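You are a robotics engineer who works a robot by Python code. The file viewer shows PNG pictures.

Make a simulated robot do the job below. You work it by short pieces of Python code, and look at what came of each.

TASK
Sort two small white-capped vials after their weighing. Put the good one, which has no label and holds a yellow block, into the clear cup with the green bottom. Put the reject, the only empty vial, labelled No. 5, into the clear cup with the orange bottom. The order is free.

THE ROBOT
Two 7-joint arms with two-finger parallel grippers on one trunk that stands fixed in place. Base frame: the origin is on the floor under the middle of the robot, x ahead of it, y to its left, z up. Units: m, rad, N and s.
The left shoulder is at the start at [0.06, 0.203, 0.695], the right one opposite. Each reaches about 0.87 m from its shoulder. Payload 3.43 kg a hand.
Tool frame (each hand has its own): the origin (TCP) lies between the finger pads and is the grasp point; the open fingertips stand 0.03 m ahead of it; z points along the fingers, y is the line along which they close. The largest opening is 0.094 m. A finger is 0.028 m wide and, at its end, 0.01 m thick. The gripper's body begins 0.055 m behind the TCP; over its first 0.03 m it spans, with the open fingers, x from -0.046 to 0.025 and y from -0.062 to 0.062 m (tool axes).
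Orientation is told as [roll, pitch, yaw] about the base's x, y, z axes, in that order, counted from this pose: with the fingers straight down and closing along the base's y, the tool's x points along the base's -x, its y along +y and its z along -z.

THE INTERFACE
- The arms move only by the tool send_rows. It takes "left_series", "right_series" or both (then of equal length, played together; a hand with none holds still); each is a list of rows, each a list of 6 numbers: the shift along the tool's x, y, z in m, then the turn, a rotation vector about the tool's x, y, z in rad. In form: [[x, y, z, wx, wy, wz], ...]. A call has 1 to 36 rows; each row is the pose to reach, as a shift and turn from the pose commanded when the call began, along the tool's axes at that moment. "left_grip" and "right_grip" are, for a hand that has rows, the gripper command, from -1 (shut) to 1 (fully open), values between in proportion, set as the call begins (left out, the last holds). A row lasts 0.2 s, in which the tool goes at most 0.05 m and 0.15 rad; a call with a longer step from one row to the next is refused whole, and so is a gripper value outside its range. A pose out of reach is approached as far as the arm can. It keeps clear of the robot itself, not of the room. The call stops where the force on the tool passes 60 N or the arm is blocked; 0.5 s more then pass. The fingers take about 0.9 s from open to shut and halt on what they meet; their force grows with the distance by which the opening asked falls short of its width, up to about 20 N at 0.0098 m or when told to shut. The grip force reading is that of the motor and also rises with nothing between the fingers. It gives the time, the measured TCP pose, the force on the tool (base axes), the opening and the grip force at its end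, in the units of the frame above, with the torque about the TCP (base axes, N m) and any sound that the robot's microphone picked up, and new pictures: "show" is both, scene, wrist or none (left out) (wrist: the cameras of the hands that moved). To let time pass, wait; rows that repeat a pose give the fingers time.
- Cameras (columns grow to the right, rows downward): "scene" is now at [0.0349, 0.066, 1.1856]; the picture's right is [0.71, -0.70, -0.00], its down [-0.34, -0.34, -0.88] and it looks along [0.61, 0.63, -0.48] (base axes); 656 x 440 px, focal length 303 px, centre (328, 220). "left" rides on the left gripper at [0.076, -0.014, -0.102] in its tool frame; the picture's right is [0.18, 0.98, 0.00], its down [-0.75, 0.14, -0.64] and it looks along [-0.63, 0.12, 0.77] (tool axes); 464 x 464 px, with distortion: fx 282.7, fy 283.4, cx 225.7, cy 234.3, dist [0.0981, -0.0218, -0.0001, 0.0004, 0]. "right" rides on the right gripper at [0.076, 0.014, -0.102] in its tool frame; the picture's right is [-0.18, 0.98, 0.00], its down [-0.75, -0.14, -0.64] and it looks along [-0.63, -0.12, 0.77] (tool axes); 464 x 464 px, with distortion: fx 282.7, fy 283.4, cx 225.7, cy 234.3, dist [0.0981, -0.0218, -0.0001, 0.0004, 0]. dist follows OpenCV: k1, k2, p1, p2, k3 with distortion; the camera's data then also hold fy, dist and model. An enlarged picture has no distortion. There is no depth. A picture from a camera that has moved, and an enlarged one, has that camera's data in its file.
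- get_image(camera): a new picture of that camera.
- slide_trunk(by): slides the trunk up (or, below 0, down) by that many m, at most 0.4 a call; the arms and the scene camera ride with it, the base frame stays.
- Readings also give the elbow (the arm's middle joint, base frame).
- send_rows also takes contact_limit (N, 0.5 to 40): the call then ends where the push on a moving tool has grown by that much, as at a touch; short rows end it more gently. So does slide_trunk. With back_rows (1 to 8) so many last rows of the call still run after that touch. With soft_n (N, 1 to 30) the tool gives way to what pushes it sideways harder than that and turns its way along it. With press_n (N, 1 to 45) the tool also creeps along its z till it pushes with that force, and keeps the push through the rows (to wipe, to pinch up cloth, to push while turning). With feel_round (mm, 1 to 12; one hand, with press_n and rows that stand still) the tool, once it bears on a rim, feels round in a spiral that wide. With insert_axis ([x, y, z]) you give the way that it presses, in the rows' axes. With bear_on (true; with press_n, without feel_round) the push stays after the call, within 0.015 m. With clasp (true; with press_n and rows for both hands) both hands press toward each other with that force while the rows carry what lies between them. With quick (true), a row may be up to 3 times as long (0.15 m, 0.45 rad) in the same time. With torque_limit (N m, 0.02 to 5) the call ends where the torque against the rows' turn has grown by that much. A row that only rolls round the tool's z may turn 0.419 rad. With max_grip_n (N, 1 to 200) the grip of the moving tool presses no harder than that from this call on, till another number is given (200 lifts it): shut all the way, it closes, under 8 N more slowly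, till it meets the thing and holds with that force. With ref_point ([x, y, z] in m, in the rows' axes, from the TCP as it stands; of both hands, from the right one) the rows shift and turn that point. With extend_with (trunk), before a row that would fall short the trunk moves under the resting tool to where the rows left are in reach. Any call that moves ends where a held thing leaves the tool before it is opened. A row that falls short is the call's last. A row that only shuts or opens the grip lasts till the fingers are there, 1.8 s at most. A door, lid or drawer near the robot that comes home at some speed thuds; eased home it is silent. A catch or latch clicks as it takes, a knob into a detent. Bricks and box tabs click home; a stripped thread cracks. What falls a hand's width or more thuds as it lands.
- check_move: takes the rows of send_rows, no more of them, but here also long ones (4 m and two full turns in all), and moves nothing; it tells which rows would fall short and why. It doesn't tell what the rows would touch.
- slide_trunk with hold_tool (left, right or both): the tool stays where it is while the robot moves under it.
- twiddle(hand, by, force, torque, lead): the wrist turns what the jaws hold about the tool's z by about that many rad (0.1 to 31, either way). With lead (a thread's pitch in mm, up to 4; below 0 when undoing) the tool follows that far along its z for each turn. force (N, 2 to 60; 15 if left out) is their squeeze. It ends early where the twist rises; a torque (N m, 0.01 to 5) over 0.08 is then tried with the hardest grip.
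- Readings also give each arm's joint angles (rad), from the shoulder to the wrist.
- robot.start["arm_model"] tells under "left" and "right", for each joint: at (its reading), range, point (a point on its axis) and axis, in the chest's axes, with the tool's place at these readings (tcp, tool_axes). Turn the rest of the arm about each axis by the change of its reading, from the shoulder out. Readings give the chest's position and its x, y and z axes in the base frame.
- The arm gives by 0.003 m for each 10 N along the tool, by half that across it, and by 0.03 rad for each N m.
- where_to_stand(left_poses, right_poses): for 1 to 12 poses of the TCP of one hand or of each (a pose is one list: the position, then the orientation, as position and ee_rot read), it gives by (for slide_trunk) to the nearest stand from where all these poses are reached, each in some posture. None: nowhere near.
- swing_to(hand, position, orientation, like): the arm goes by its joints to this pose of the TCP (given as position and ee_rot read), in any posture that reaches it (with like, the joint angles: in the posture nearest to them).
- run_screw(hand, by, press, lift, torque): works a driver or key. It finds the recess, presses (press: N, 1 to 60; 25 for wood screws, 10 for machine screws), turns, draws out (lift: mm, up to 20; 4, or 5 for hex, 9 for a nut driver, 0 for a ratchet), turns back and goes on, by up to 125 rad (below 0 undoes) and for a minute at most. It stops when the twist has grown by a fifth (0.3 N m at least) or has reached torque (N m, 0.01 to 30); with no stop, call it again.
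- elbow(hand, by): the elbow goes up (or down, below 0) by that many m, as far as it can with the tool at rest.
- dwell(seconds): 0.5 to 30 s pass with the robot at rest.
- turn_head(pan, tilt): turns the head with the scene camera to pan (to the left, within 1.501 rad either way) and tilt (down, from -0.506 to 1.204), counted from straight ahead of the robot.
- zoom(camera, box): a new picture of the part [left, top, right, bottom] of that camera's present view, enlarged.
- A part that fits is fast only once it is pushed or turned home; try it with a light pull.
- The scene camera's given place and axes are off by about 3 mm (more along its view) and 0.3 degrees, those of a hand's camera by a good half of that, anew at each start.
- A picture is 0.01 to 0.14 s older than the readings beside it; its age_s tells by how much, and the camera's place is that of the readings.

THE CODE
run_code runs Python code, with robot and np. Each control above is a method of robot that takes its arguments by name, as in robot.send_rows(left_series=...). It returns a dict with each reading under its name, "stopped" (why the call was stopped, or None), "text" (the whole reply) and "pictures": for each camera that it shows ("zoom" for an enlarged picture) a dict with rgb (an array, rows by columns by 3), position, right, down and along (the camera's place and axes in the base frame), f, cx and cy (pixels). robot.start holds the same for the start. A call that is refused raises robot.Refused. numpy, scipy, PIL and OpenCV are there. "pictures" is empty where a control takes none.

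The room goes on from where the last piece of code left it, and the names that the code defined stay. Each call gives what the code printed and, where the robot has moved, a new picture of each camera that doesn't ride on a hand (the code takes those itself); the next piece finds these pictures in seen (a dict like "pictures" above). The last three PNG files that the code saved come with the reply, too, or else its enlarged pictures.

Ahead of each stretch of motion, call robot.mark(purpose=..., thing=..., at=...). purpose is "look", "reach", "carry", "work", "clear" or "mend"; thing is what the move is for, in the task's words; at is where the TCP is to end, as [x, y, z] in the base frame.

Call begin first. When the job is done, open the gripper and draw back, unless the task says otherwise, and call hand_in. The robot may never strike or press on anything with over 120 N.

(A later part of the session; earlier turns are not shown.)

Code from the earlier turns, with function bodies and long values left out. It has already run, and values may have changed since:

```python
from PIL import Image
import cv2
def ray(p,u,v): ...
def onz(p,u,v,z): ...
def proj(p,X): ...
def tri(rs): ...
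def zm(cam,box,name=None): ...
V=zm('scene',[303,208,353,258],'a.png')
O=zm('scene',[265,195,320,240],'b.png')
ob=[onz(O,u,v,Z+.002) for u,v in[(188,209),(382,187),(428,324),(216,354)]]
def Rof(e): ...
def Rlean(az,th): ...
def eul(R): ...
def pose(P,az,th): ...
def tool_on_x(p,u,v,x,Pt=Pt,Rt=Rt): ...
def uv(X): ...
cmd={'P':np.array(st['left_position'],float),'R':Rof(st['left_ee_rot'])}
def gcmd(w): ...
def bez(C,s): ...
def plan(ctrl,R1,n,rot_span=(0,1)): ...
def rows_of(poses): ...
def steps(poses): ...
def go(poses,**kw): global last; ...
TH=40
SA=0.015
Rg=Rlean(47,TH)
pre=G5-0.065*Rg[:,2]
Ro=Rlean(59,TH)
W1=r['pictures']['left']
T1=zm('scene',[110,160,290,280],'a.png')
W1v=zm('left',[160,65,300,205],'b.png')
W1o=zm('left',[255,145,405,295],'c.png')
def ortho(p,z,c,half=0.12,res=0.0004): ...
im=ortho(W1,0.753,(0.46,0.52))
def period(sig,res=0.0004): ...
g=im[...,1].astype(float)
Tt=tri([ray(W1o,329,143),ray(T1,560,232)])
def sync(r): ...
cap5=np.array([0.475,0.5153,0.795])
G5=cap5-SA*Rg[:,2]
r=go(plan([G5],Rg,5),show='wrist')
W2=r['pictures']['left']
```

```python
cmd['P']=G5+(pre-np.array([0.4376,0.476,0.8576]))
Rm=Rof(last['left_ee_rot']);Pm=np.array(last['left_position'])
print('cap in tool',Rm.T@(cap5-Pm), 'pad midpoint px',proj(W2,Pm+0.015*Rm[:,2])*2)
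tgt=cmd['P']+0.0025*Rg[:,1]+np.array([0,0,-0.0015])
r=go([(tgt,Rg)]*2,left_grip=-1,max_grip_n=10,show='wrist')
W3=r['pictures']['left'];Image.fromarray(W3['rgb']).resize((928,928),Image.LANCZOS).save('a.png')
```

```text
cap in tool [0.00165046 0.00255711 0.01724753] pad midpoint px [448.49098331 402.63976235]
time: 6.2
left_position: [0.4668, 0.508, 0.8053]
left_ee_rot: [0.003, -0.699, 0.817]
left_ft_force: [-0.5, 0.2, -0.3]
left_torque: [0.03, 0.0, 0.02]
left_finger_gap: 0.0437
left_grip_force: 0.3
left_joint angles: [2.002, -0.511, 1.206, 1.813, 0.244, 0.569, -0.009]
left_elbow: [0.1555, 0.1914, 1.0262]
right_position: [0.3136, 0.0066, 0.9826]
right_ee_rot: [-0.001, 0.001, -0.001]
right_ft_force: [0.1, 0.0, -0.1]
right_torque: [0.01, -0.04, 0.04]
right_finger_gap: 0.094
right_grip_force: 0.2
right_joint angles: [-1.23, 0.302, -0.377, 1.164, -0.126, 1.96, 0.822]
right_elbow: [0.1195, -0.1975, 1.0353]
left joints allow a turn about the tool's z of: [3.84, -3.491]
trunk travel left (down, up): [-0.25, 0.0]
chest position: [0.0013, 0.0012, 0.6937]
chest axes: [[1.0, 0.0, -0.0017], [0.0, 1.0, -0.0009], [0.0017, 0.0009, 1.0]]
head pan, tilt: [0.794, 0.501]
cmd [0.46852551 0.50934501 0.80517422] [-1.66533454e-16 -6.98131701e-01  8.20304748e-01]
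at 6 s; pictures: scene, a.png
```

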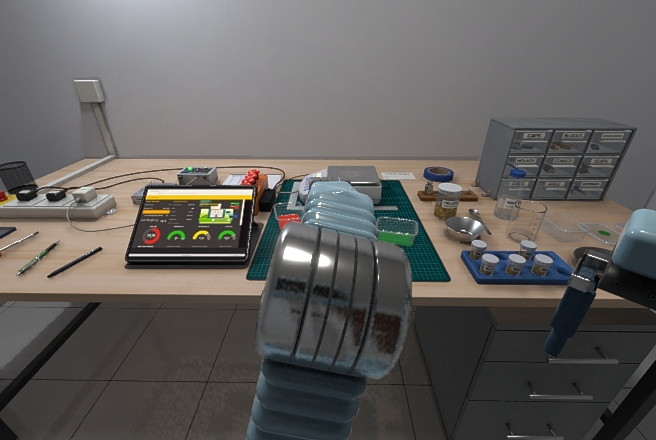

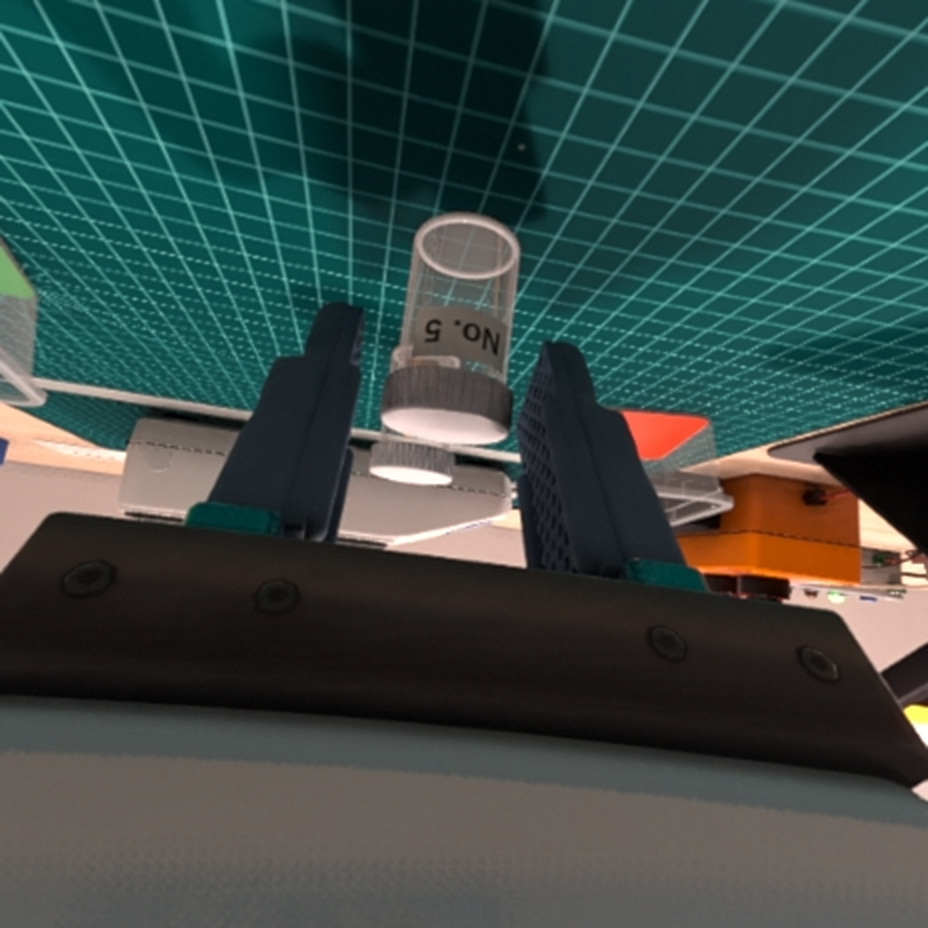

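```python
g=robot.get_image(camera='left');print(g['text']);print(g.keys())
W3=g['pictures']['left'];Image.fromarray(W3['rgb']).resize((928,928),Image.LANCZOS).save('a.png')
```

```text
taken
dict_keys(['stopped', 'text', 'taken', 'pictures'])
at 7 s; pictures: a.png
```

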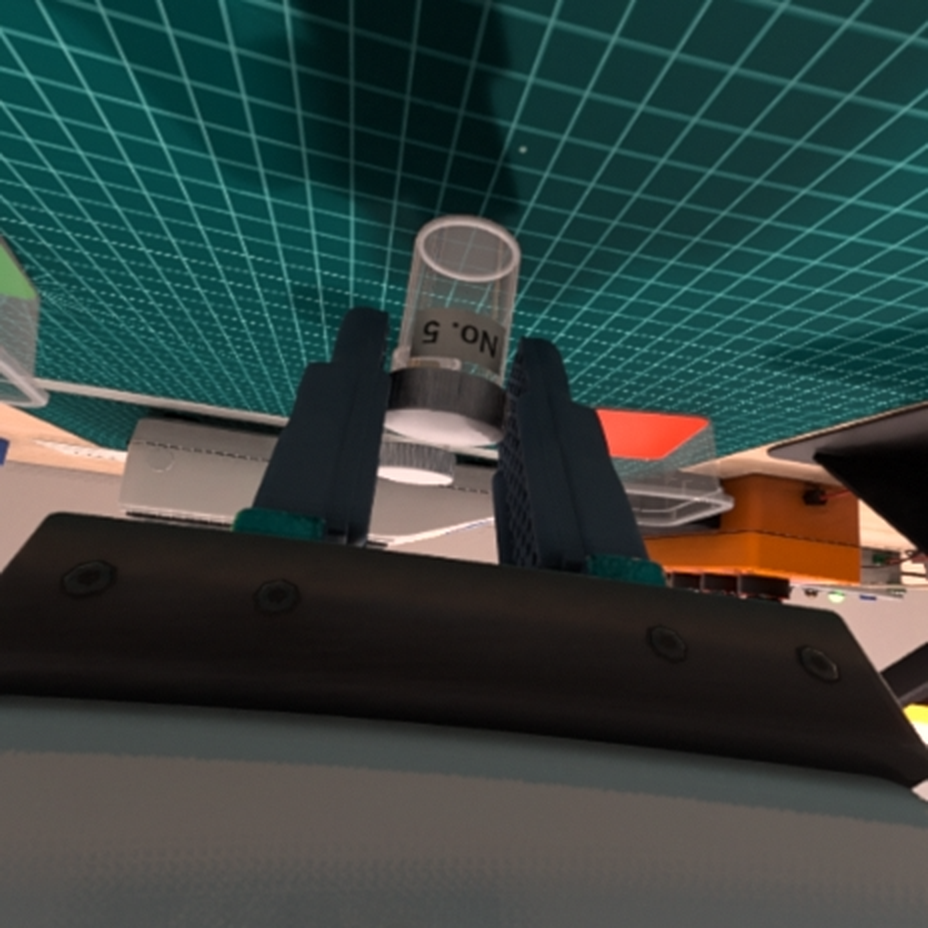

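```python
def plane(p,a,b):
    o,d1=ray(p,*a);_,d2=ray(p,*b);n=np.cross(d1,d2);n/=np.linalg.norm(n);return o,n
o1,n1=plane(W1,(775/2,572/2),(926/2,420/2))
for px in [(540,105),(525,230),(510,345)]:
    o,d=ray(T1,*px);t=((o1-o)@n1)/(d@n1);print(px,uv(o+t*d))
held=Rof(last['left_ee_rot']).T@(cap5-np.array(last['left_position']));held[1]=0;print(held)
cO=np.array([0.4955,0.695,0.795+0.002])
capO=cO-0.006*np.array([np.cos(np.radians(59)),np.sin(np.radians(59)),0])
GO=capO-Ro@held
hov=GO+[0,0,0.055]
for z in (-0.055,-0.085,-0.12):
    print(z,[uv(GO+Ro@np.array([x,0.062,z])) for x in (-0.046,0.025)])
P0=cmd['P']
pl=plan([P0+[0,0,0.075],(P0+hov)/2+[0,0,0.05],hov+[0,0,0.01]-0.04*np.array([0.2,1,0]),hov],Ro,11,rot_span=(0.15,1))
for P,R in pl: print(uv(P+R@held))
print(steps(pl),robot.check_move(left_series=rows_of(pl+[(GO,Ro)]))['text'])
```

```text
(540, 105) [-0.0088  0.1925  0.8809]
(525, 230) [-0.0094  0.1177  0.8214]
(510, 345) [-0.011   0.0556  0.771 ]
[-0.0017427   0.          0.01491737]
-0.055 [array([0.0018, 0.2096, 0.879 ]), array([0.0153, 0.1569, 0.8334])]
-0.085 [array([0.0066, 0.1909, 0.902 ]), array([0.02  , 0.1382, 0.8564])]
-0.12 [array([0.0122, 0.1691, 0.9288]), array([0.0256, 0.1164, 0.8832])]
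[0.1702 0.1027 0.7998]
[0.1689 0.1043 0.8131]
[0.1636 0.1105 0.8315]
[0.1519 0.1243 0.8486]
[0.1353 0.1437 0.8595]
[0.1166 0.1654 0.8639]
[0.0984 0.1866 0.8635]
[0.0823 0.2056 0.8603]
[0.0699 0.2211 0.8563]
[0.062  0.2317 0.8532]
[0.0592 0.2356 0.852 ]
(np.float64(0.028701067408335838), 0.033424726665582036) every row is in reach
at 7 s; pictures: scene
```

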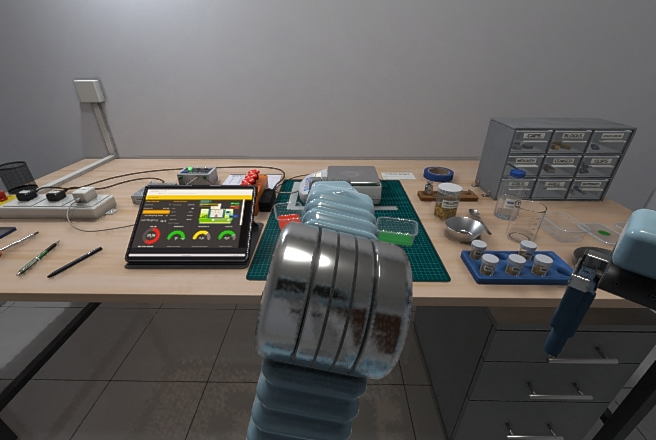

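```python
Ro=Rlean(61,TH)
axO=np.array([np.cos(np.radians(59)),np.sin(np.radians(59)),0])
capO=cO-0.010*axO
GO=capO-Ro@held
hov=GO+[0,0,0.055]
pl=plan([P0+[0,0,0.075],(P0+hov)/2+[0,0,0.05],hov+[0,0,0.01]-0.04*np.array([0.2,1,0]),hov],Ro,11,rot_span=(0.15,1))
robot.mark(purpose='carry',thing='reject vial No. 5 into the clear cup with the orange bottom',at=list(map(float,GO)))
r=go(pl,show='wrist')
W4=r['pictures']['left'];Image.fromarray(W4['rgb']).resize((928,928),Image.LANCZOS).save('a.png')
W4z=zm('left',[140,50,340,250],'b.png')
```

```text
time: 11.3
left_position: [0.484, 0.6754, 0.8636]
left_ee_rot: [-0.001, -0.695, 1.064]
left_ft_force: [0.3, -0.1, 0.8]
left_torque: [-0.01, 0.06, -0.05]
left_finger_gap: 0.0309
left_grip_force: 9.7
left_joint angles: [1.073, 0.312, 0.771, 1.091, -0.979, 1.114, 0.703]
left_elbow: [0.1467, 0.4067, 0.9577]
right_position: [0.3136, 0.0067, 0.9826]
right_ee_rot: [-0.001, 0.001, -0.001]
right_ft_force: [-0.3, 1.1, -0.4]
right_torque: [-0.04, 0.01, -0.01]
right_finger_gap: 0.094
right_grip_force: 0.1
right_joint angles: [-1.23, 0.3, -0.377, 1.169, -0.127, 1.957, 0.822]
right_elbow: [0.1198, -0.2001, 1.0372]
left joints allow a turn about the tool's z of: [3.665, -2.269]
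trunk travel left (down, up): [-0.25, 0.0]
chest position: [0.0013, -0.0002, 0.6941]
chest axes: [[1.0, 0.0, -0.0017], [0.0, 1.0, -0.0016], [0.0017, 0.0016, 1.0]]
head pan, tilt: [0.794, 0.501]
cmd [0.48505371 0.67687425 0.86230718] [-1.11022302e-16 -6.98131701e-01  1.06465084e+00]
at 11 s; pictures: scene, a.png, b.png
```

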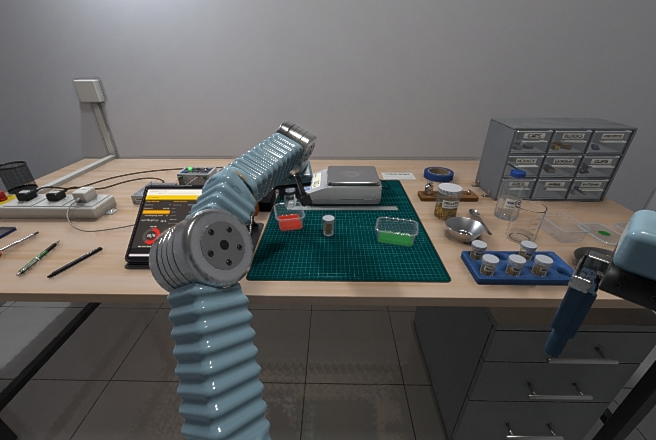

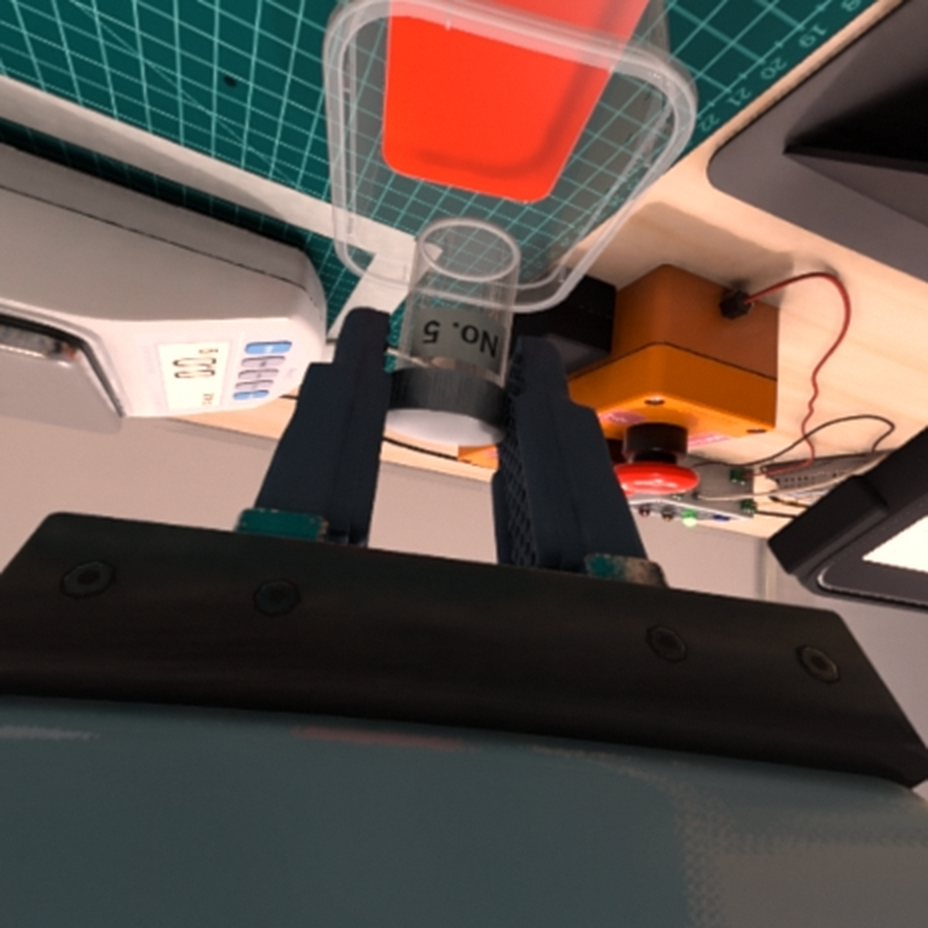

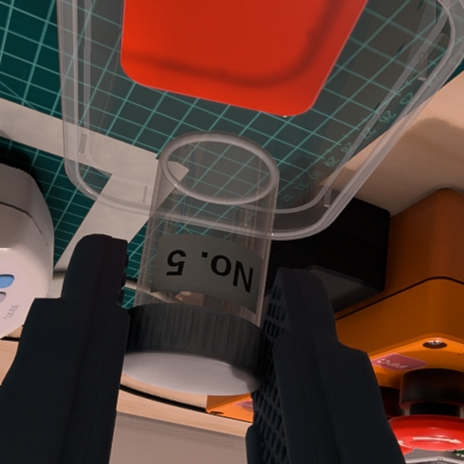

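```python
Rm=Rof(last['left_ee_rot']);Pm=np.array(last['left_position']);cap=Pm+Rm@held
lat=np.array([-axO[1],axO[0],0])
def rel(X): d=X-cap;return np.round([d@axO,d@lat,X[2]],4)
zr=0.7925
print('rim left',[rel(onz(W4,u/2,v/2,zr)) for u,v in[(323,70),(326,150),(333,240)]])
print('rim right',[rel(onz(W4,u/2,v/2,zr)) for u,v in[(690,140),(640,205),(570,290)]])
print('inner left',[rel(onz(W4,u/2,v/2,zr)) for u,v in[(341,70),(340,150),(345,240)]])
print('inner right',[rel(onz(W4,u/2,v/2,zr)) for u,v in[(672,135),(625,200),(560,283)]])
print('near rim',[rel(onz(W4,u/2,v/2,zr)) for u,v in[(450,15),(600,55)]],'far',rel(onz(W4,520/2,310/2,zr)))
print('bottom',[rel(onz(W4,u/2,v/2,0.7545)) for u,v in[(388,20),(385,150),(450,186),(555,185),(640,10)]])
X,e=tri([ray(W4,770/2,540/2),ray(T1,538,102)]);print('tablet corner',uv(X),e,Rm.T@(X-Pm),Ro.T@(X-GO))
H=zm('scene',[255,130,345,240],'a.png')
```

```text
rim left [array([-0.0201, -0.0393,  0.7925]), array([ 0.0033, -0.0398,  0.7925]), array([ 0.0434, -0.0395,  0.7925])]
rim right [array([-0.0261,  0.0415,  0.7925]), array([-0.0036,  0.042 ,  0.7925]), array([0.0431, 0.0416, 0.7925])]
inner left [array([-0.0213, -0.0356,  0.7925]), array([ 0.002 , -0.0363,  0.7925]), array([ 0.0418, -0.0356,  0.7925])]
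inner right [array([-0.0263,  0.0371,  0.7925]), array([-0.0042,  0.0375,  0.7925]), array([0.0401, 0.0368, 0.7925])]
near rim [array([-0.0393, -0.0153,  0.7925]), array([-0.0396,  0.014 ,  0.7925])] far [0.0637 0.0299 0.7925]
bottom [array([ 0.0014, -0.0294,  0.7545]), array([ 0.0469, -0.0276,  0.7545]), array([ 0.0567, -0.0032,  0.7545]), array([0.0441, 0.0325, 0.7545]), array([-0.018 ,  0.0305,  0.7545])]
tablet corner [-0.0133  0.2034  0.8771] [np.float64(0.0014535682099782905), np.float64(0.0014535682099782712)] [-0.01330983  0.07829673 -0.00650082] [-0.04817416  0.07850606 -0.05062803]
at 11 s; pictures: a.png
```

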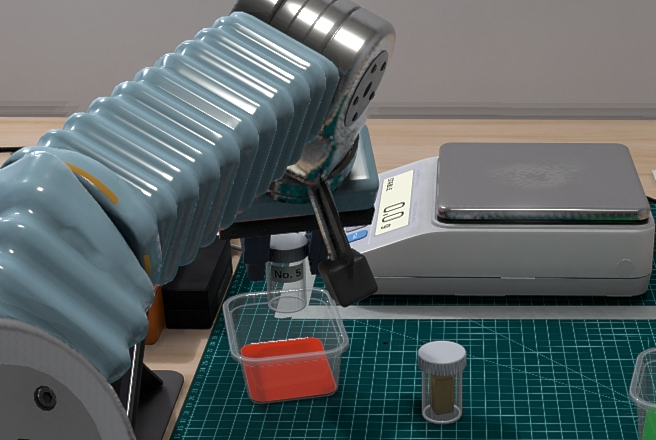

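```python
P0=cmd['P'].copy();end=P0+0.0007*lat
zs=[0.857,0.847,0.836,0.825,0.816,0.8115,0.8095,0.808,0.8068,0.8058,0.805]
pl=[(np.array([end[0],end[1],z]),Ro) for z in zs]
r=go(pl,contact_limit=2.5,show='wrist')
W5=r['pictures']['left'];Image.fromarray(W5['rgb']).resize((928,928),Image.LANCZOS).save('a.png')
H=zm('scene',[255,170,335,240],'b.png')
```

```text
time: 15.2
left_position: [0.4834, 0.6765, 0.8077]
left_ee_rot: [-0.004, -0.697, 1.065]
left_ft_force: [-0.2, 0.1, 1.8]
left_torque: [0.01, -0.03, 0.01]
left_finger_gap: 0.0309
left_grip_force: 9.7
left_joint angles: [1.122, 0.297, 0.721, 1.274, -0.991, 0.951, 0.803]
left_elbow: [0.1376, 0.4123, 0.9602]
right_position: [0.3136, 0.0067, 0.9826]
right_ee_rot: [-0.001, 0.001, -0.001]
right_ft_force: [0.5, -0.4, 0.1]
right_torque: [0.01, -0.03, -0.01]
right_finger_gap: 0.094
right_grip_force: 0.1
right_joint angles: [-1.23, 0.3, -0.377, 1.169, -0.127, 1.957, 0.822]
right_elbow: [0.1204, -0.1972, 1.0351]
left joints allow a turn about the tool's z of: [3.84, -2.269]
trunk travel left (down, up): [-0.25, 0.0]
chest position: [0.0012, -0.0002, 0.6941]
chest axes: [[1.0, 0.0, -0.0016], [0.0, 1.0, -0.0015], [0.0016, 0.0015, 1.0]]
head pan, tilt: [0.794, 0.501]
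stopped in row 11 (left hand): the force on the tool changed by as much as was asked; the commanded pose now lies on the row's line, as far along as the tool got
cmd [0.4834 0.6765 0.8077] [-0.004 -0.697  1.065]
at 15 s; pictures: scene, a.png, b.png
```

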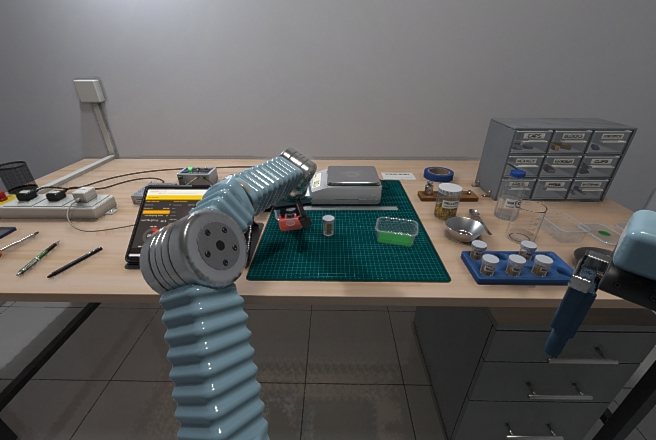

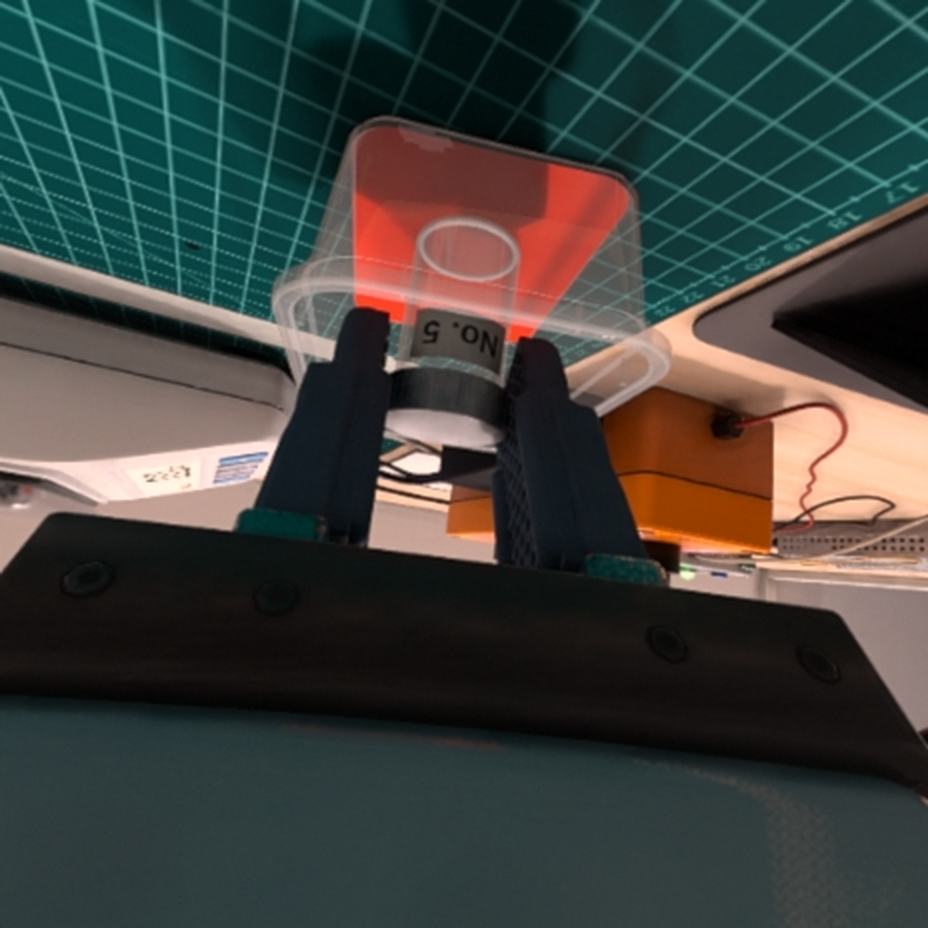

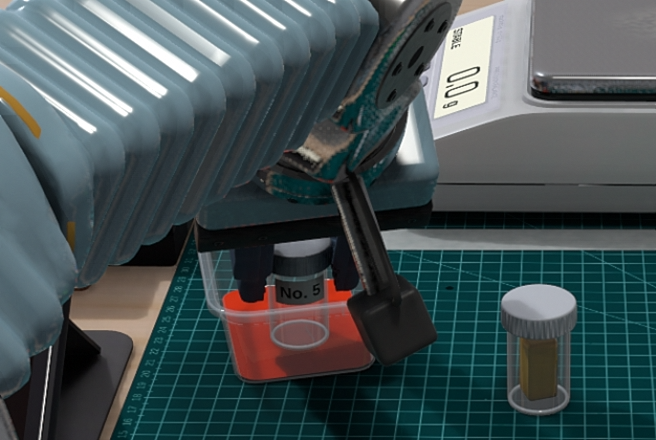

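```python
print('good base by scene',onz(H,539,397,0.7535),'cap',onz(H,539,304,0.8005))
cmd['P']=np.array([end[0],end[1],0.8072]);cmd['R']=Ro
up=cmd['P']-0.025*axO+[0,0,0.052]
robot.mark(purpose='clear',thing='reject vial No. 5',at=list(map(float,up)))
r=robot.send_rows(left_series=[[0]*6],left_grip=gcmd(0.040))
print(r['left_finger_gap'],r['left_grip_force'],r['left_ft_force'],r['stopped'])
if r['left_finger_gap']>0.037:
    r=go(plan([up],Ro,5),show='wrist')
    W6=r['pictures']['left'];Image.fromarray(W6['rgb']).resize((928,928),Image.LANCZOS).save('a.png')
H2=zm('scene',[265,190,345,245],'b.png')
```

```text
good base by scene [0.53411502 0.57156493 0.7535    ] cap [0.53304911 0.57054116 0.8005    ]
0.0402 0.0 [-0.3, -0.3, 0.8] None
time: 17.3
left_position: [0.4701, 0.6542, 0.8598]
left_ee_rot: [-0.001, -0.697, 1.064]
left_ft_force: [0.7, 0.1, -0.6]
left_torque: [0.01, -0.01, 0.01]
left_finger_gap: 0.0402
left_grip_force: 0.0
left_joint angles: [1.11, 0.209, 0.737, 1.241, -0.909, 1.042, 0.74]
left_elbow: [0.1248, 0.3857, 0.9795]
right_position: [0.3137, 0.0068, 0.9826]
right_ee_rot: [-0.001, 0.001, -0.001]
right_ft_force: [0.5, 0.2, -0.2]
right_torque: [0.0, 0.04, 0.0]
right_finger_gap: 0.094
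right_grip_force: 0.1
right_joint angles: [-1.23, 0.3, -0.377, 1.169, -0.127, 1.957, 0.822]
right_elbow: [0.1168, -0.1988, 1.0345]
left joints allow a turn about the tool's z of: [3.84, -2.269]
trunk travel left (down, up): [-0.25, 0.0]
chest position: [0.0013, -0.0002, 0.6941]
chest axes: [[1.0, 0.0, -0.0017], [0.0, 1.0, -0.0016], [0.0017, 0.0016, 1.0]]
head pan, tilt: [0.794, 0.501]
cmd [0.47157774 0.6558056  0.8592    ] [ 0.         -0.6981317   1.06465084]
at 17 s; pictures: scene, a.png, b.png
```

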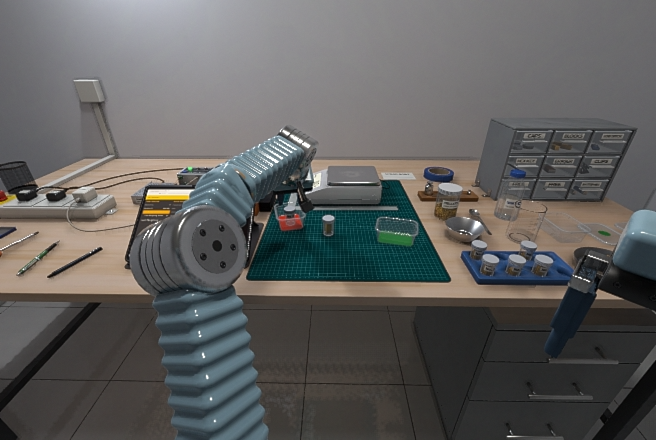

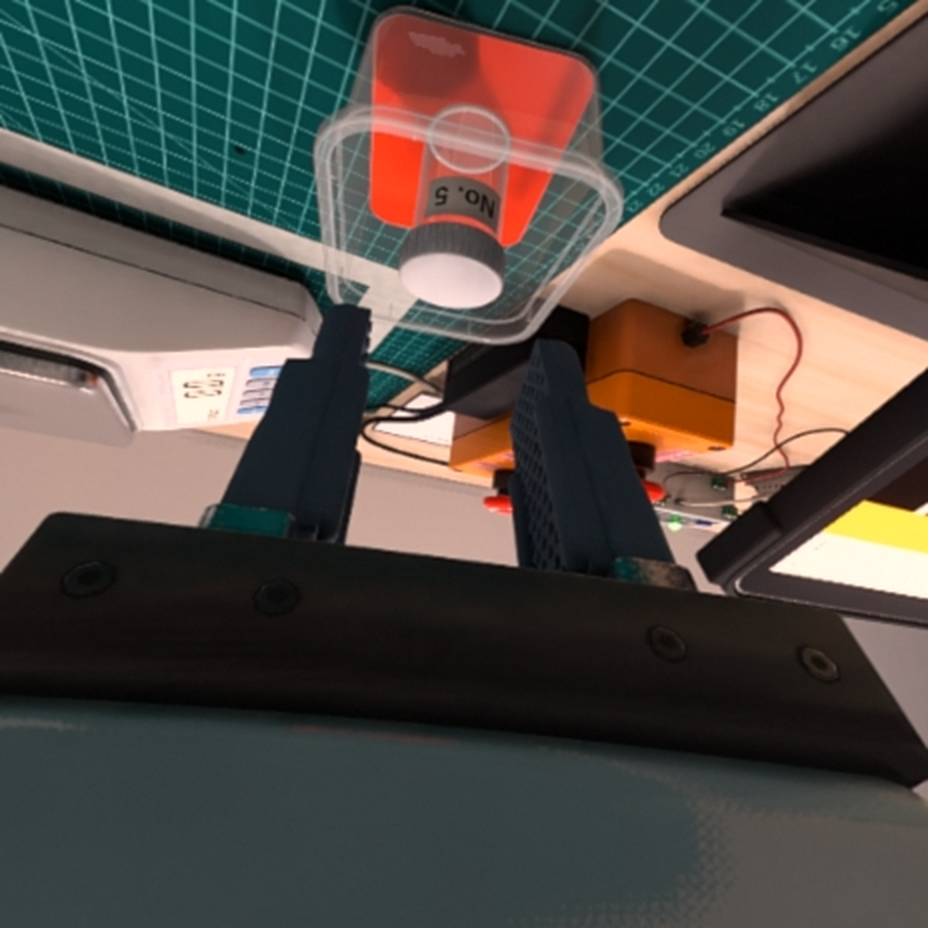

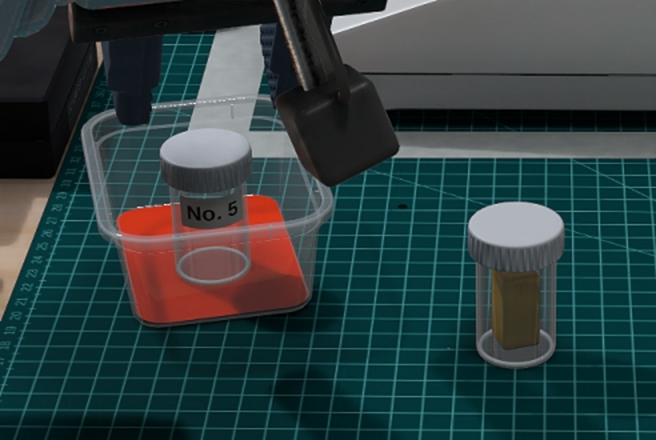

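```python
bias=np.array([0.0015,0.0013,-0.0005])
capG=np.array([0.533,0.5722,0.795])
Rg2=Rlean(42,TH)
Gg=capG-SA*Rg2[:,2]
pl=plan([cmd['P']+[0.015,-0.07,0.015],Gg+bias-0.10*Rg2[:,2],Gg+bias-0.06*Rg2[:,2],Gg+bias],Rg2,12,rot_span=(0,0.7))
ok=True
for P,R in pl:
    c=R.T@(capG-(P-bias));print(np.round(c,4),np.round(P,3))
    if c[2]<0.03+0.02 and abs(c[1])>0.008: ok=False
chk=robot.check_move(left_series=rows_of(pl))['text'];print(steps(pl),chk,ok)
if ok and chk.startswith('every'):
    robot.mark(purpose='reach',thing='good vial with the yellow block',at=list(map(float,Gg)))
    r=go(pl,left_grip=gcmd(0.06),show='wrist')
    W7=r['pictures']['left'];Image.fromarray(W7['rgb']).resize((928,928),Image.LANCZOS).save('a.png')
    W7z=zm('left',[160,90,300,230],'b.png')
```

```text
[ 0.0709 -0.0931  0.0259] [0.472 0.652 0.86 ]
[ 0.0642 -0.0878  0.0342] [0.474 0.643 0.862]
[ 0.0545 -0.0788  0.0459] [0.476 0.628 0.865]
[ 0.0431 -0.0662  0.0596] [0.479 0.61  0.868]
[ 0.0308 -0.05    0.073 ] [0.482 0.589 0.87 ]
[ 0.0183 -0.0306  0.0832] [0.485 0.567 0.87 ]
[ 0.0063 -0.0105  0.0811] [0.493 0.549 0.861]
[ 0.0013 -0.002   0.0622] [0.504 0.549 0.843]
[ 0.0002 -0.0003  0.0435] [0.514 0.555 0.828]
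[ 0.     -0.      0.0285] [0.521 0.561 0.816]
[ 0.     -0.      0.0186] [0.526 0.566 0.809]
[-0.    -0.     0.015] [0.527 0.567 0.806]
(np.float64(0.022560293961677587), 0.05863465754526889) every row is in reach False
at 17 s; pictures: scene
```

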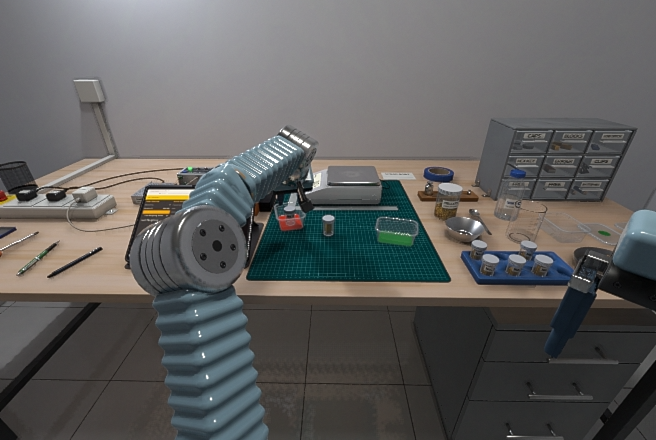

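```python
robot.mark(purpose='reach',thing='good vial with the yellow block',at=list(map(float,Gg)))
r=go(pl,left_grip=gcmd(0.06),show='wrist')
W7=r['pictures']['left'];Image.fromarray(W7['rgb']).resize((928,928),Image.LANCZOS).save('a.png')
W7z=zm('left',[160,90,300,230],'b.png')
```

```text
time: 20.1
left_position: [0.5249, 0.5658, 0.8064]
left_ee_rot: [0.0, -0.7, 0.736]
left_ft_force: [0.1, -0.5, 0.3]
left_torque: [-0.01, -0.01, 0.0]
left_finger_gap: 0.0601
left_grip_force: 0.1
left_joint angles: [1.11, 0.183, 0.815, 1.511, -0.894, 0.81, 0.677]
left_elbow: [0.123, 0.377, 0.9834]
right_position: [0.3136, 0.0067, 0.9826]
right_ee_rot: [-0.001, 0.001, -0.001]
right_ft_force: [-0.3, -0.5, -0.6]
right_torque: [-0.01, -0.01, 0.01]
right_finger_gap: 0.094
right_grip_force: 0.1
right_joint angles: [-1.23, 0.3, -0.377, 1.169, -0.127, 1.957, 0.822]
right_elbow: [0.1204, -0.1988, 1.0336]
left joints allow a turn about the tool's z of: [3.84, -2.269]
trunk travel left (down, up): [-0.25, 0.0]
chest position: [0.0013, -0.0003, 0.6942]
chest axes: [[1.0, 0.0, -0.0017], [0.0, 1.0, -0.0014], [0.0017, 0.0014, 1.0]]
head pan, tilt: [0.794, 0.501]
cmd [0.52733474 0.56704837 0.80599067] [ 5.55111512e-17 -6.98131701e-01  7.33038286e-01]
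at 20 s; pictures: scene, a.png, b.png
```

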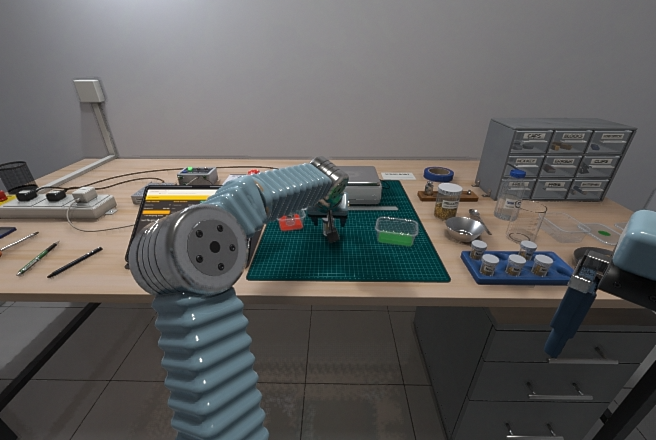

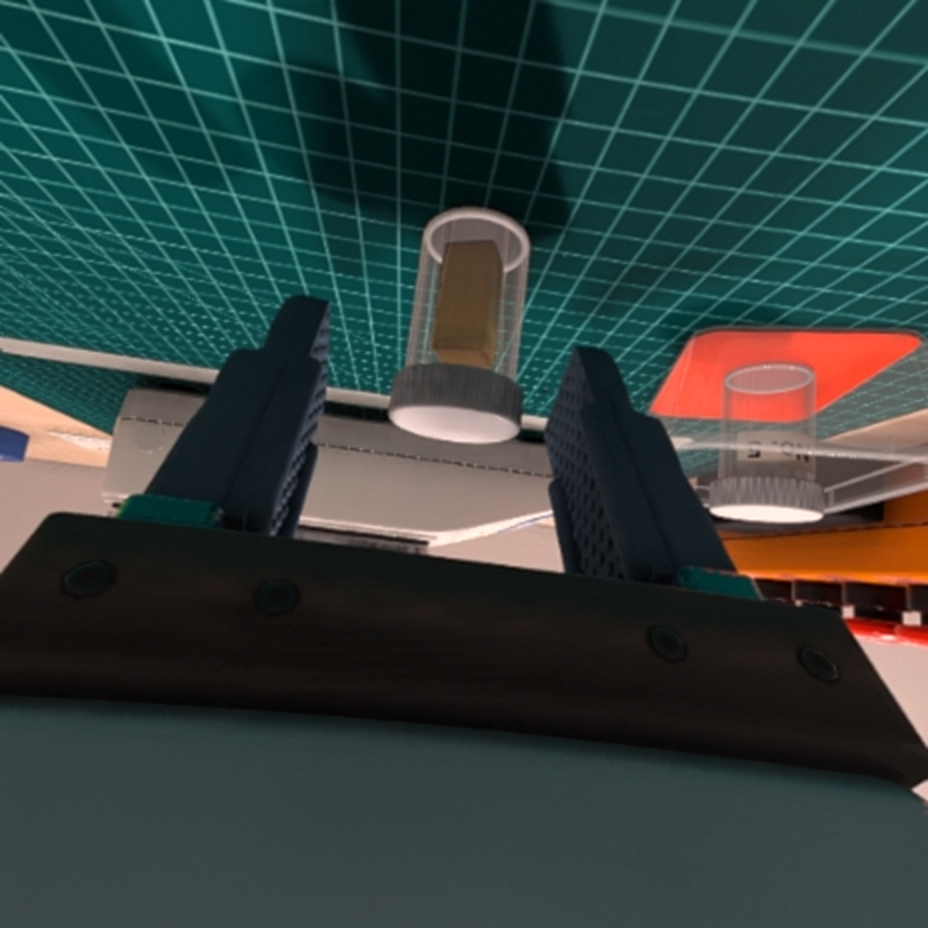

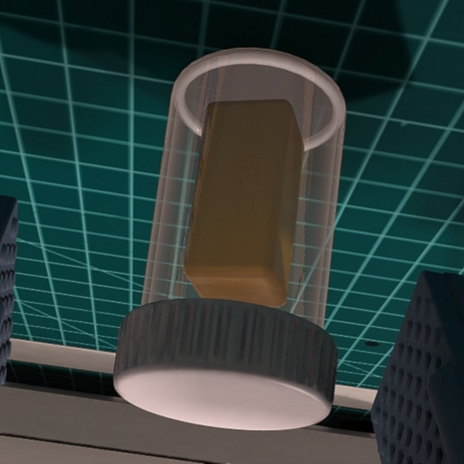

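```python
tgt=cmd['P']+0.0018*Rg2[:,1]
r=go([(tgt,Rg2)]*5,left_grip=-1,max_grip_n=10,show='wrist')
W8=r['pictures']['left'];Image.fromarray(W8['rgb']).resize((928,928),Image.LANCZOS).save('a.png')
```

```text
time: 21.6
left_position: [0.5251, 0.567, 0.8059]
left_ee_rot: [-0.002, -0.7, 0.736]
left_ft_force: [-0.5, -0.1, -0.3]
left_mean force: [0.08, 0.05, 0.14]
left_torque: [-0.02, 0.04, 0.03]
left_finger_gap: 0.0312
left_grip_force: 9.2
left_joint angles: [1.114, 0.182, 0.812, 1.513, -0.888, 0.806, 0.672]
left_elbow: [0.122, 0.3784, 0.9857]
right_position: [0.3135, 0.0065, 0.9826]
right_ee_rot: [-0.001, 0.001, -0.001]
right_ft_force: [-0.2, 0.3, 0.8]
right_mean force: [0.02, -0.01, -0.14]
right_torque: [0.01, 0.0, 0.03]
right_finger_gap: 0.094
right_grip_force: 0.0
right_joint angles: [-1.23, 0.3, -0.377, 1.169, -0.127, 1.957, 0.822]
right_elbow: [0.1155, -0.1958, 1.0345]
left joints allow a turn about the tool's z of: [3.84, -2.269]
trunk travel left (down, up): [-0.25, 0.0]
chest position: [0.0012, -0.0004, 0.6942]
chest axes: [[1.0, 0.0, -0.0016], [0.0, 1.0, -0.0012], [0.0016, 0.0012, 1.0]]
head pan, tilt: [0.794, 0.501]
cmd [0.5261303  0.56838603 0.80599067] [ 5.55111512e-17 -6.98131701e-01  7.33038286e-01]
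at 22 s; pictures: scene, a.png
```

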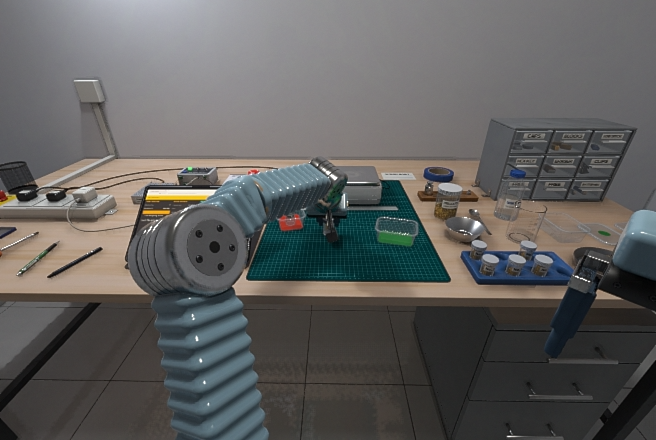

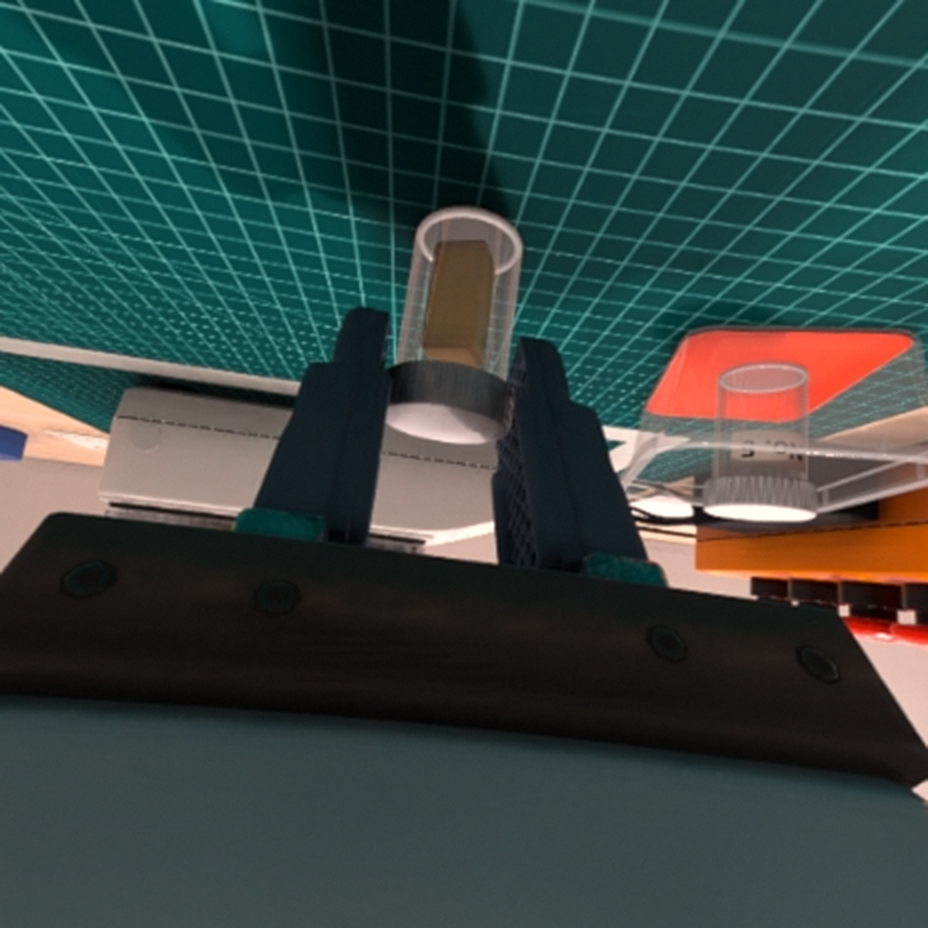

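```python
Rm=Rof(last['left_ee_rot']);Pm=np.array(last['left_position'])
vb=onz(W8,468/2,240/2,0.7535);print(vb)
held=Rm.T@(np.array([vb[0],vb[1],0.795])-Pm);held[1]=0;print(held)
Rn=Rlean(32,TH)
cG=np.array([0.6415,0.429,0.7972])
GG=cG-Rn@held
hov=GG+bias+[0,0,0.055];P0=cmd['P'].copy()
pl=plan([P0+[0,0,0.08],(P0+hov)/2+[0,0,0.05],hov+[0,0,0.01]+0.2*(P0-hov)*[1,1,0],hov],Rn,11,rot_span=(0.15,1))
for P,R in pl: print(uv(P+R@held))
chk=robot.check_move(left_series=rows_of(pl+[(GG,Rn)]))['text'];print(steps(pl),chk)
if chk.startswith('every'):
    robot.mark(purpose='carry',thing='good vial into the clear cup with the green bottom',at=list(map(float,GG)))
    r=go(pl,show='wrist')
    W9=r['pictures']['left'];Image.fromarray(W9['rgb']).resize((928,928),Image.LANCZOS).save('a.png')
```

```text
[0.53250277 0.57349891 0.7535    ]
[-0.00051137  0.          0.0146823 ]
[0.1699 0.1839 0.8002]
[0.1719 0.1837 0.8141]
[0.1804 0.1826 0.8332]
[0.1993 0.1801 0.8507]
[0.2261 0.1765 0.8612]
[0.2557 0.1726 0.8649]
[0.2847 0.1687 0.8641]
[0.3104 0.1653 0.8607]
[0.331  0.1626 0.8565]
[0.3447 0.1607 0.8531]
[0.3496 0.1601 0.8517]
(np.float64(0.029874500667475056), 0.027853938887984868) every row is in reach
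time: 24.4
left_position: [0.6314, 0.4236, 0.8644]
left_ee_rot: [0.001, -0.704, 0.56]
left_ft_force: [-0.2, -0.1, -0.3]
left_torque: [-0.01, 0.02, -0.01]
left_finger_gap: 0.0311
left_grip_force: 9.0
left_joint angles: [0.623, 0.417, 0.864, 1.222, -1.134, 1.159, 0.773]
left_elbow: [0.204, 0.3762, 0.9553]
right_position: [0.3136, 0.0067, 0.9826]
right_ee_rot: [-0.001, 0.001, -0.001]
right_ft_force: [0.4, -1.0, 0.6]
right_torque: [-0.02, 0.0, 0.02]
right_finger_gap: 0.094
right_grip_force: 0.2
right_joint angles: [-1.232, 0.302, -0.377, 1.166, -0.127, 1.96, 0.822]
right_elbow: [0.1183, -0.1953, 1.0348]
left joints allow a turn about the tool's z of: [3.84, -2.269]
trunk travel left (down, up): [-0.25, 0.0]
chest position: [0.0011, 0.0015, 0.6941]
chest axes: [[1.0, 0.0, -0.0021], [0.0, 1.0, -0.0011], [0.0021, 0.0011, 1.0]]
head pan, tilt: [0.794, 0.501]
cmd [0.63466425 0.42509125 0.86261859] [-5.55111512e-17 -6.98131701e-01  5.58505361e-01]
at 24 s; pictures: scene, a.png
```

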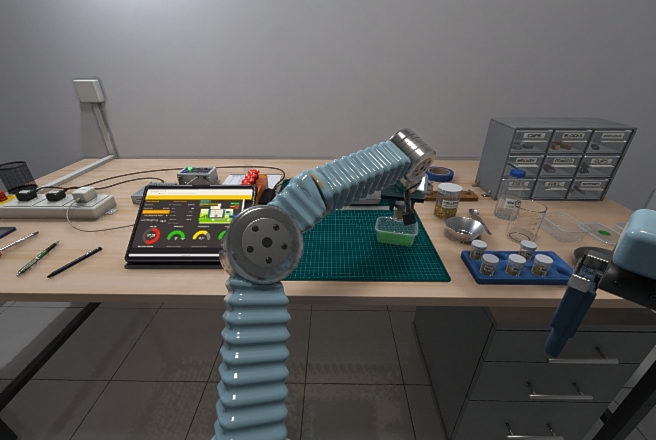

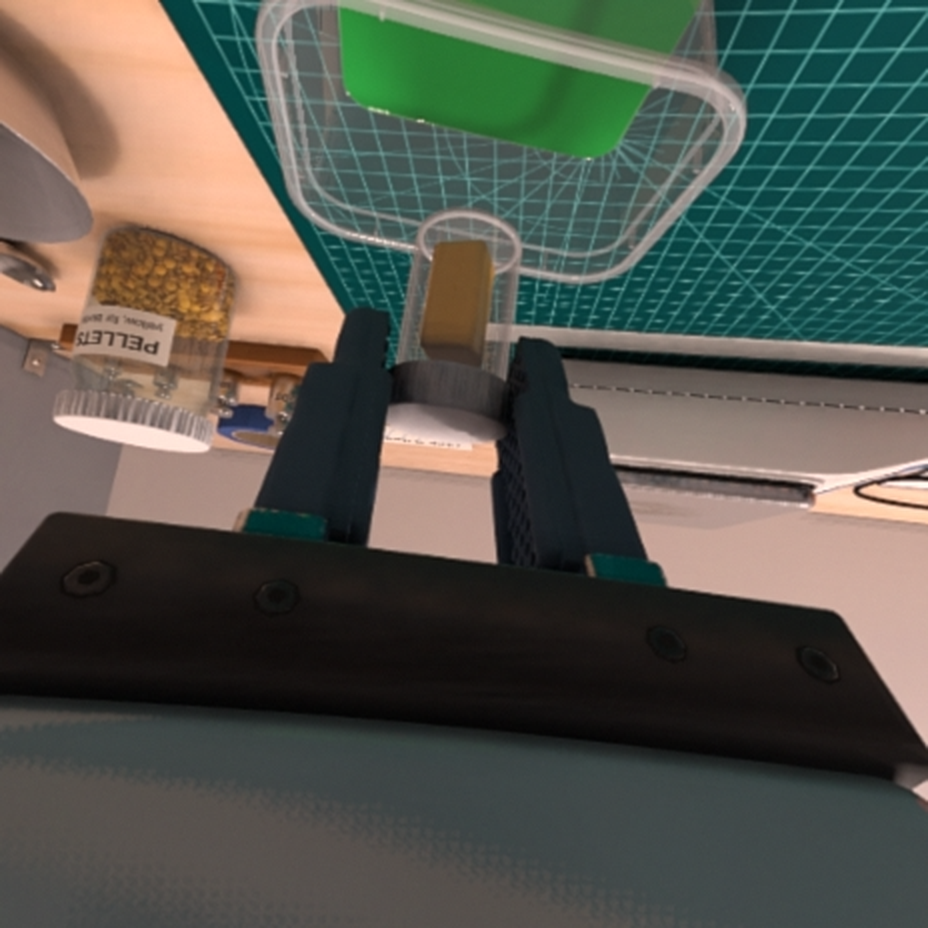

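```python
Rm=Rof(last['left_ee_rot']);Pm=np.array(last['left_position']);cap=Pm+Rm@held
axG=np.array([np.cos(np.radians(32)),np.sin(np.radians(32)),0]);latG=np.array([-axG[1],axG[0],0])
def relG(u,v,z=0.7925): d=onz(W9,u/2,v/2,z)-cap;return np.round([d@axG,d@latG],4)
L_,R_,N_,F_=relG(270,120),relG(697,195),relG(520,32),relG(560,276)
print(L_,R_,N_,F_)
dx=(N_[0]+F_[0])/2;dy=(L_[1]+R_[1])/2;print(dx,dy)
if abs(dx)<0.008 and abs(dy)<0.008:
    end=cmd['P']+dx*axG+dy*latG
    zs=[0.857,0.847,0.836,0.825,0.816,0.812,0.81,0.8085,0.8073,0.8063,0.8053]
    P0=cmd['P'].copy()
    pl=[(np.r_[(P0+(end-P0)*min(1,(i+1)/3))[:2],z],Rn) for i,z in enumerate(zs)]
    r=go(pl,contact_limit=2.5,show='wrist')
    W10=r['pictures']['left'];Image.fromarray(W10['rgb']).resize((928,928),Image.LANCZOS).save('a.png')
    H=zm('scene',[360,195,440,255],'b.png')
```

```text
[-0.0016 -0.0521] [-0.0069  0.0542] [-0.038  -0.0001] [0.04   0.0347]
0.0010000000000000009 0.0010499999999999989
time: 28.2
left_position: [0.6347, 0.4251, 0.809]
left_ee_rot: [-0.001, -0.704, 0.56]
left_ft_force: [0.8, 0.5, 0.9]
left_torque: [-0.01, 0.01, -0.03]
left_finger_gap: 0.0311
left_grip_force: 9.6
left_joint angles: [0.668, 0.414, 0.813, 1.381, -1.168, 1.016, 0.878]
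left_elbow: [0.2024, 0.3797, 0.9548]
right_position: [0.3136, 0.0067, 0.9826]
right_ee_rot: [-0.001, 0.001, -0.001]
right_ft_force: [-0.1, -0.5, -0.2]
right_torque: [0.0, -0.01, 0.01]
right_finger_gap: 0.094
right_grip_force: 0.1
right_joint angles: [-1.23, 0.302, -0.377, 1.166, -0.127, 1.96, 0.822]
right_elbow: [0.1183, -0.1953, 1.0348]
left joints allow a turn about the tool's z of: [3.84, -2.094]
trunk travel left (down, up): [-0.25, 0.0]
chest position: [0.001, 0.0015, 0.6941]
chest axes: [[1.0, 0.0, -0.0019], [0.0, 1.0, -0.0011], [0.0019, 0.0011, 1.0]]
head pan, tilt: [0.794, 0.501]
stopped in row 11 (left hand): the force on the tool changed by as much as was asked; the commanded pose now lies on the row's line, as far along as the tool got
cmd [0.6347 0.4251 0.809 ] [-0.001 -0.704  0.56 ]
at 28 s; pictures: scene, a.png, b.png
```

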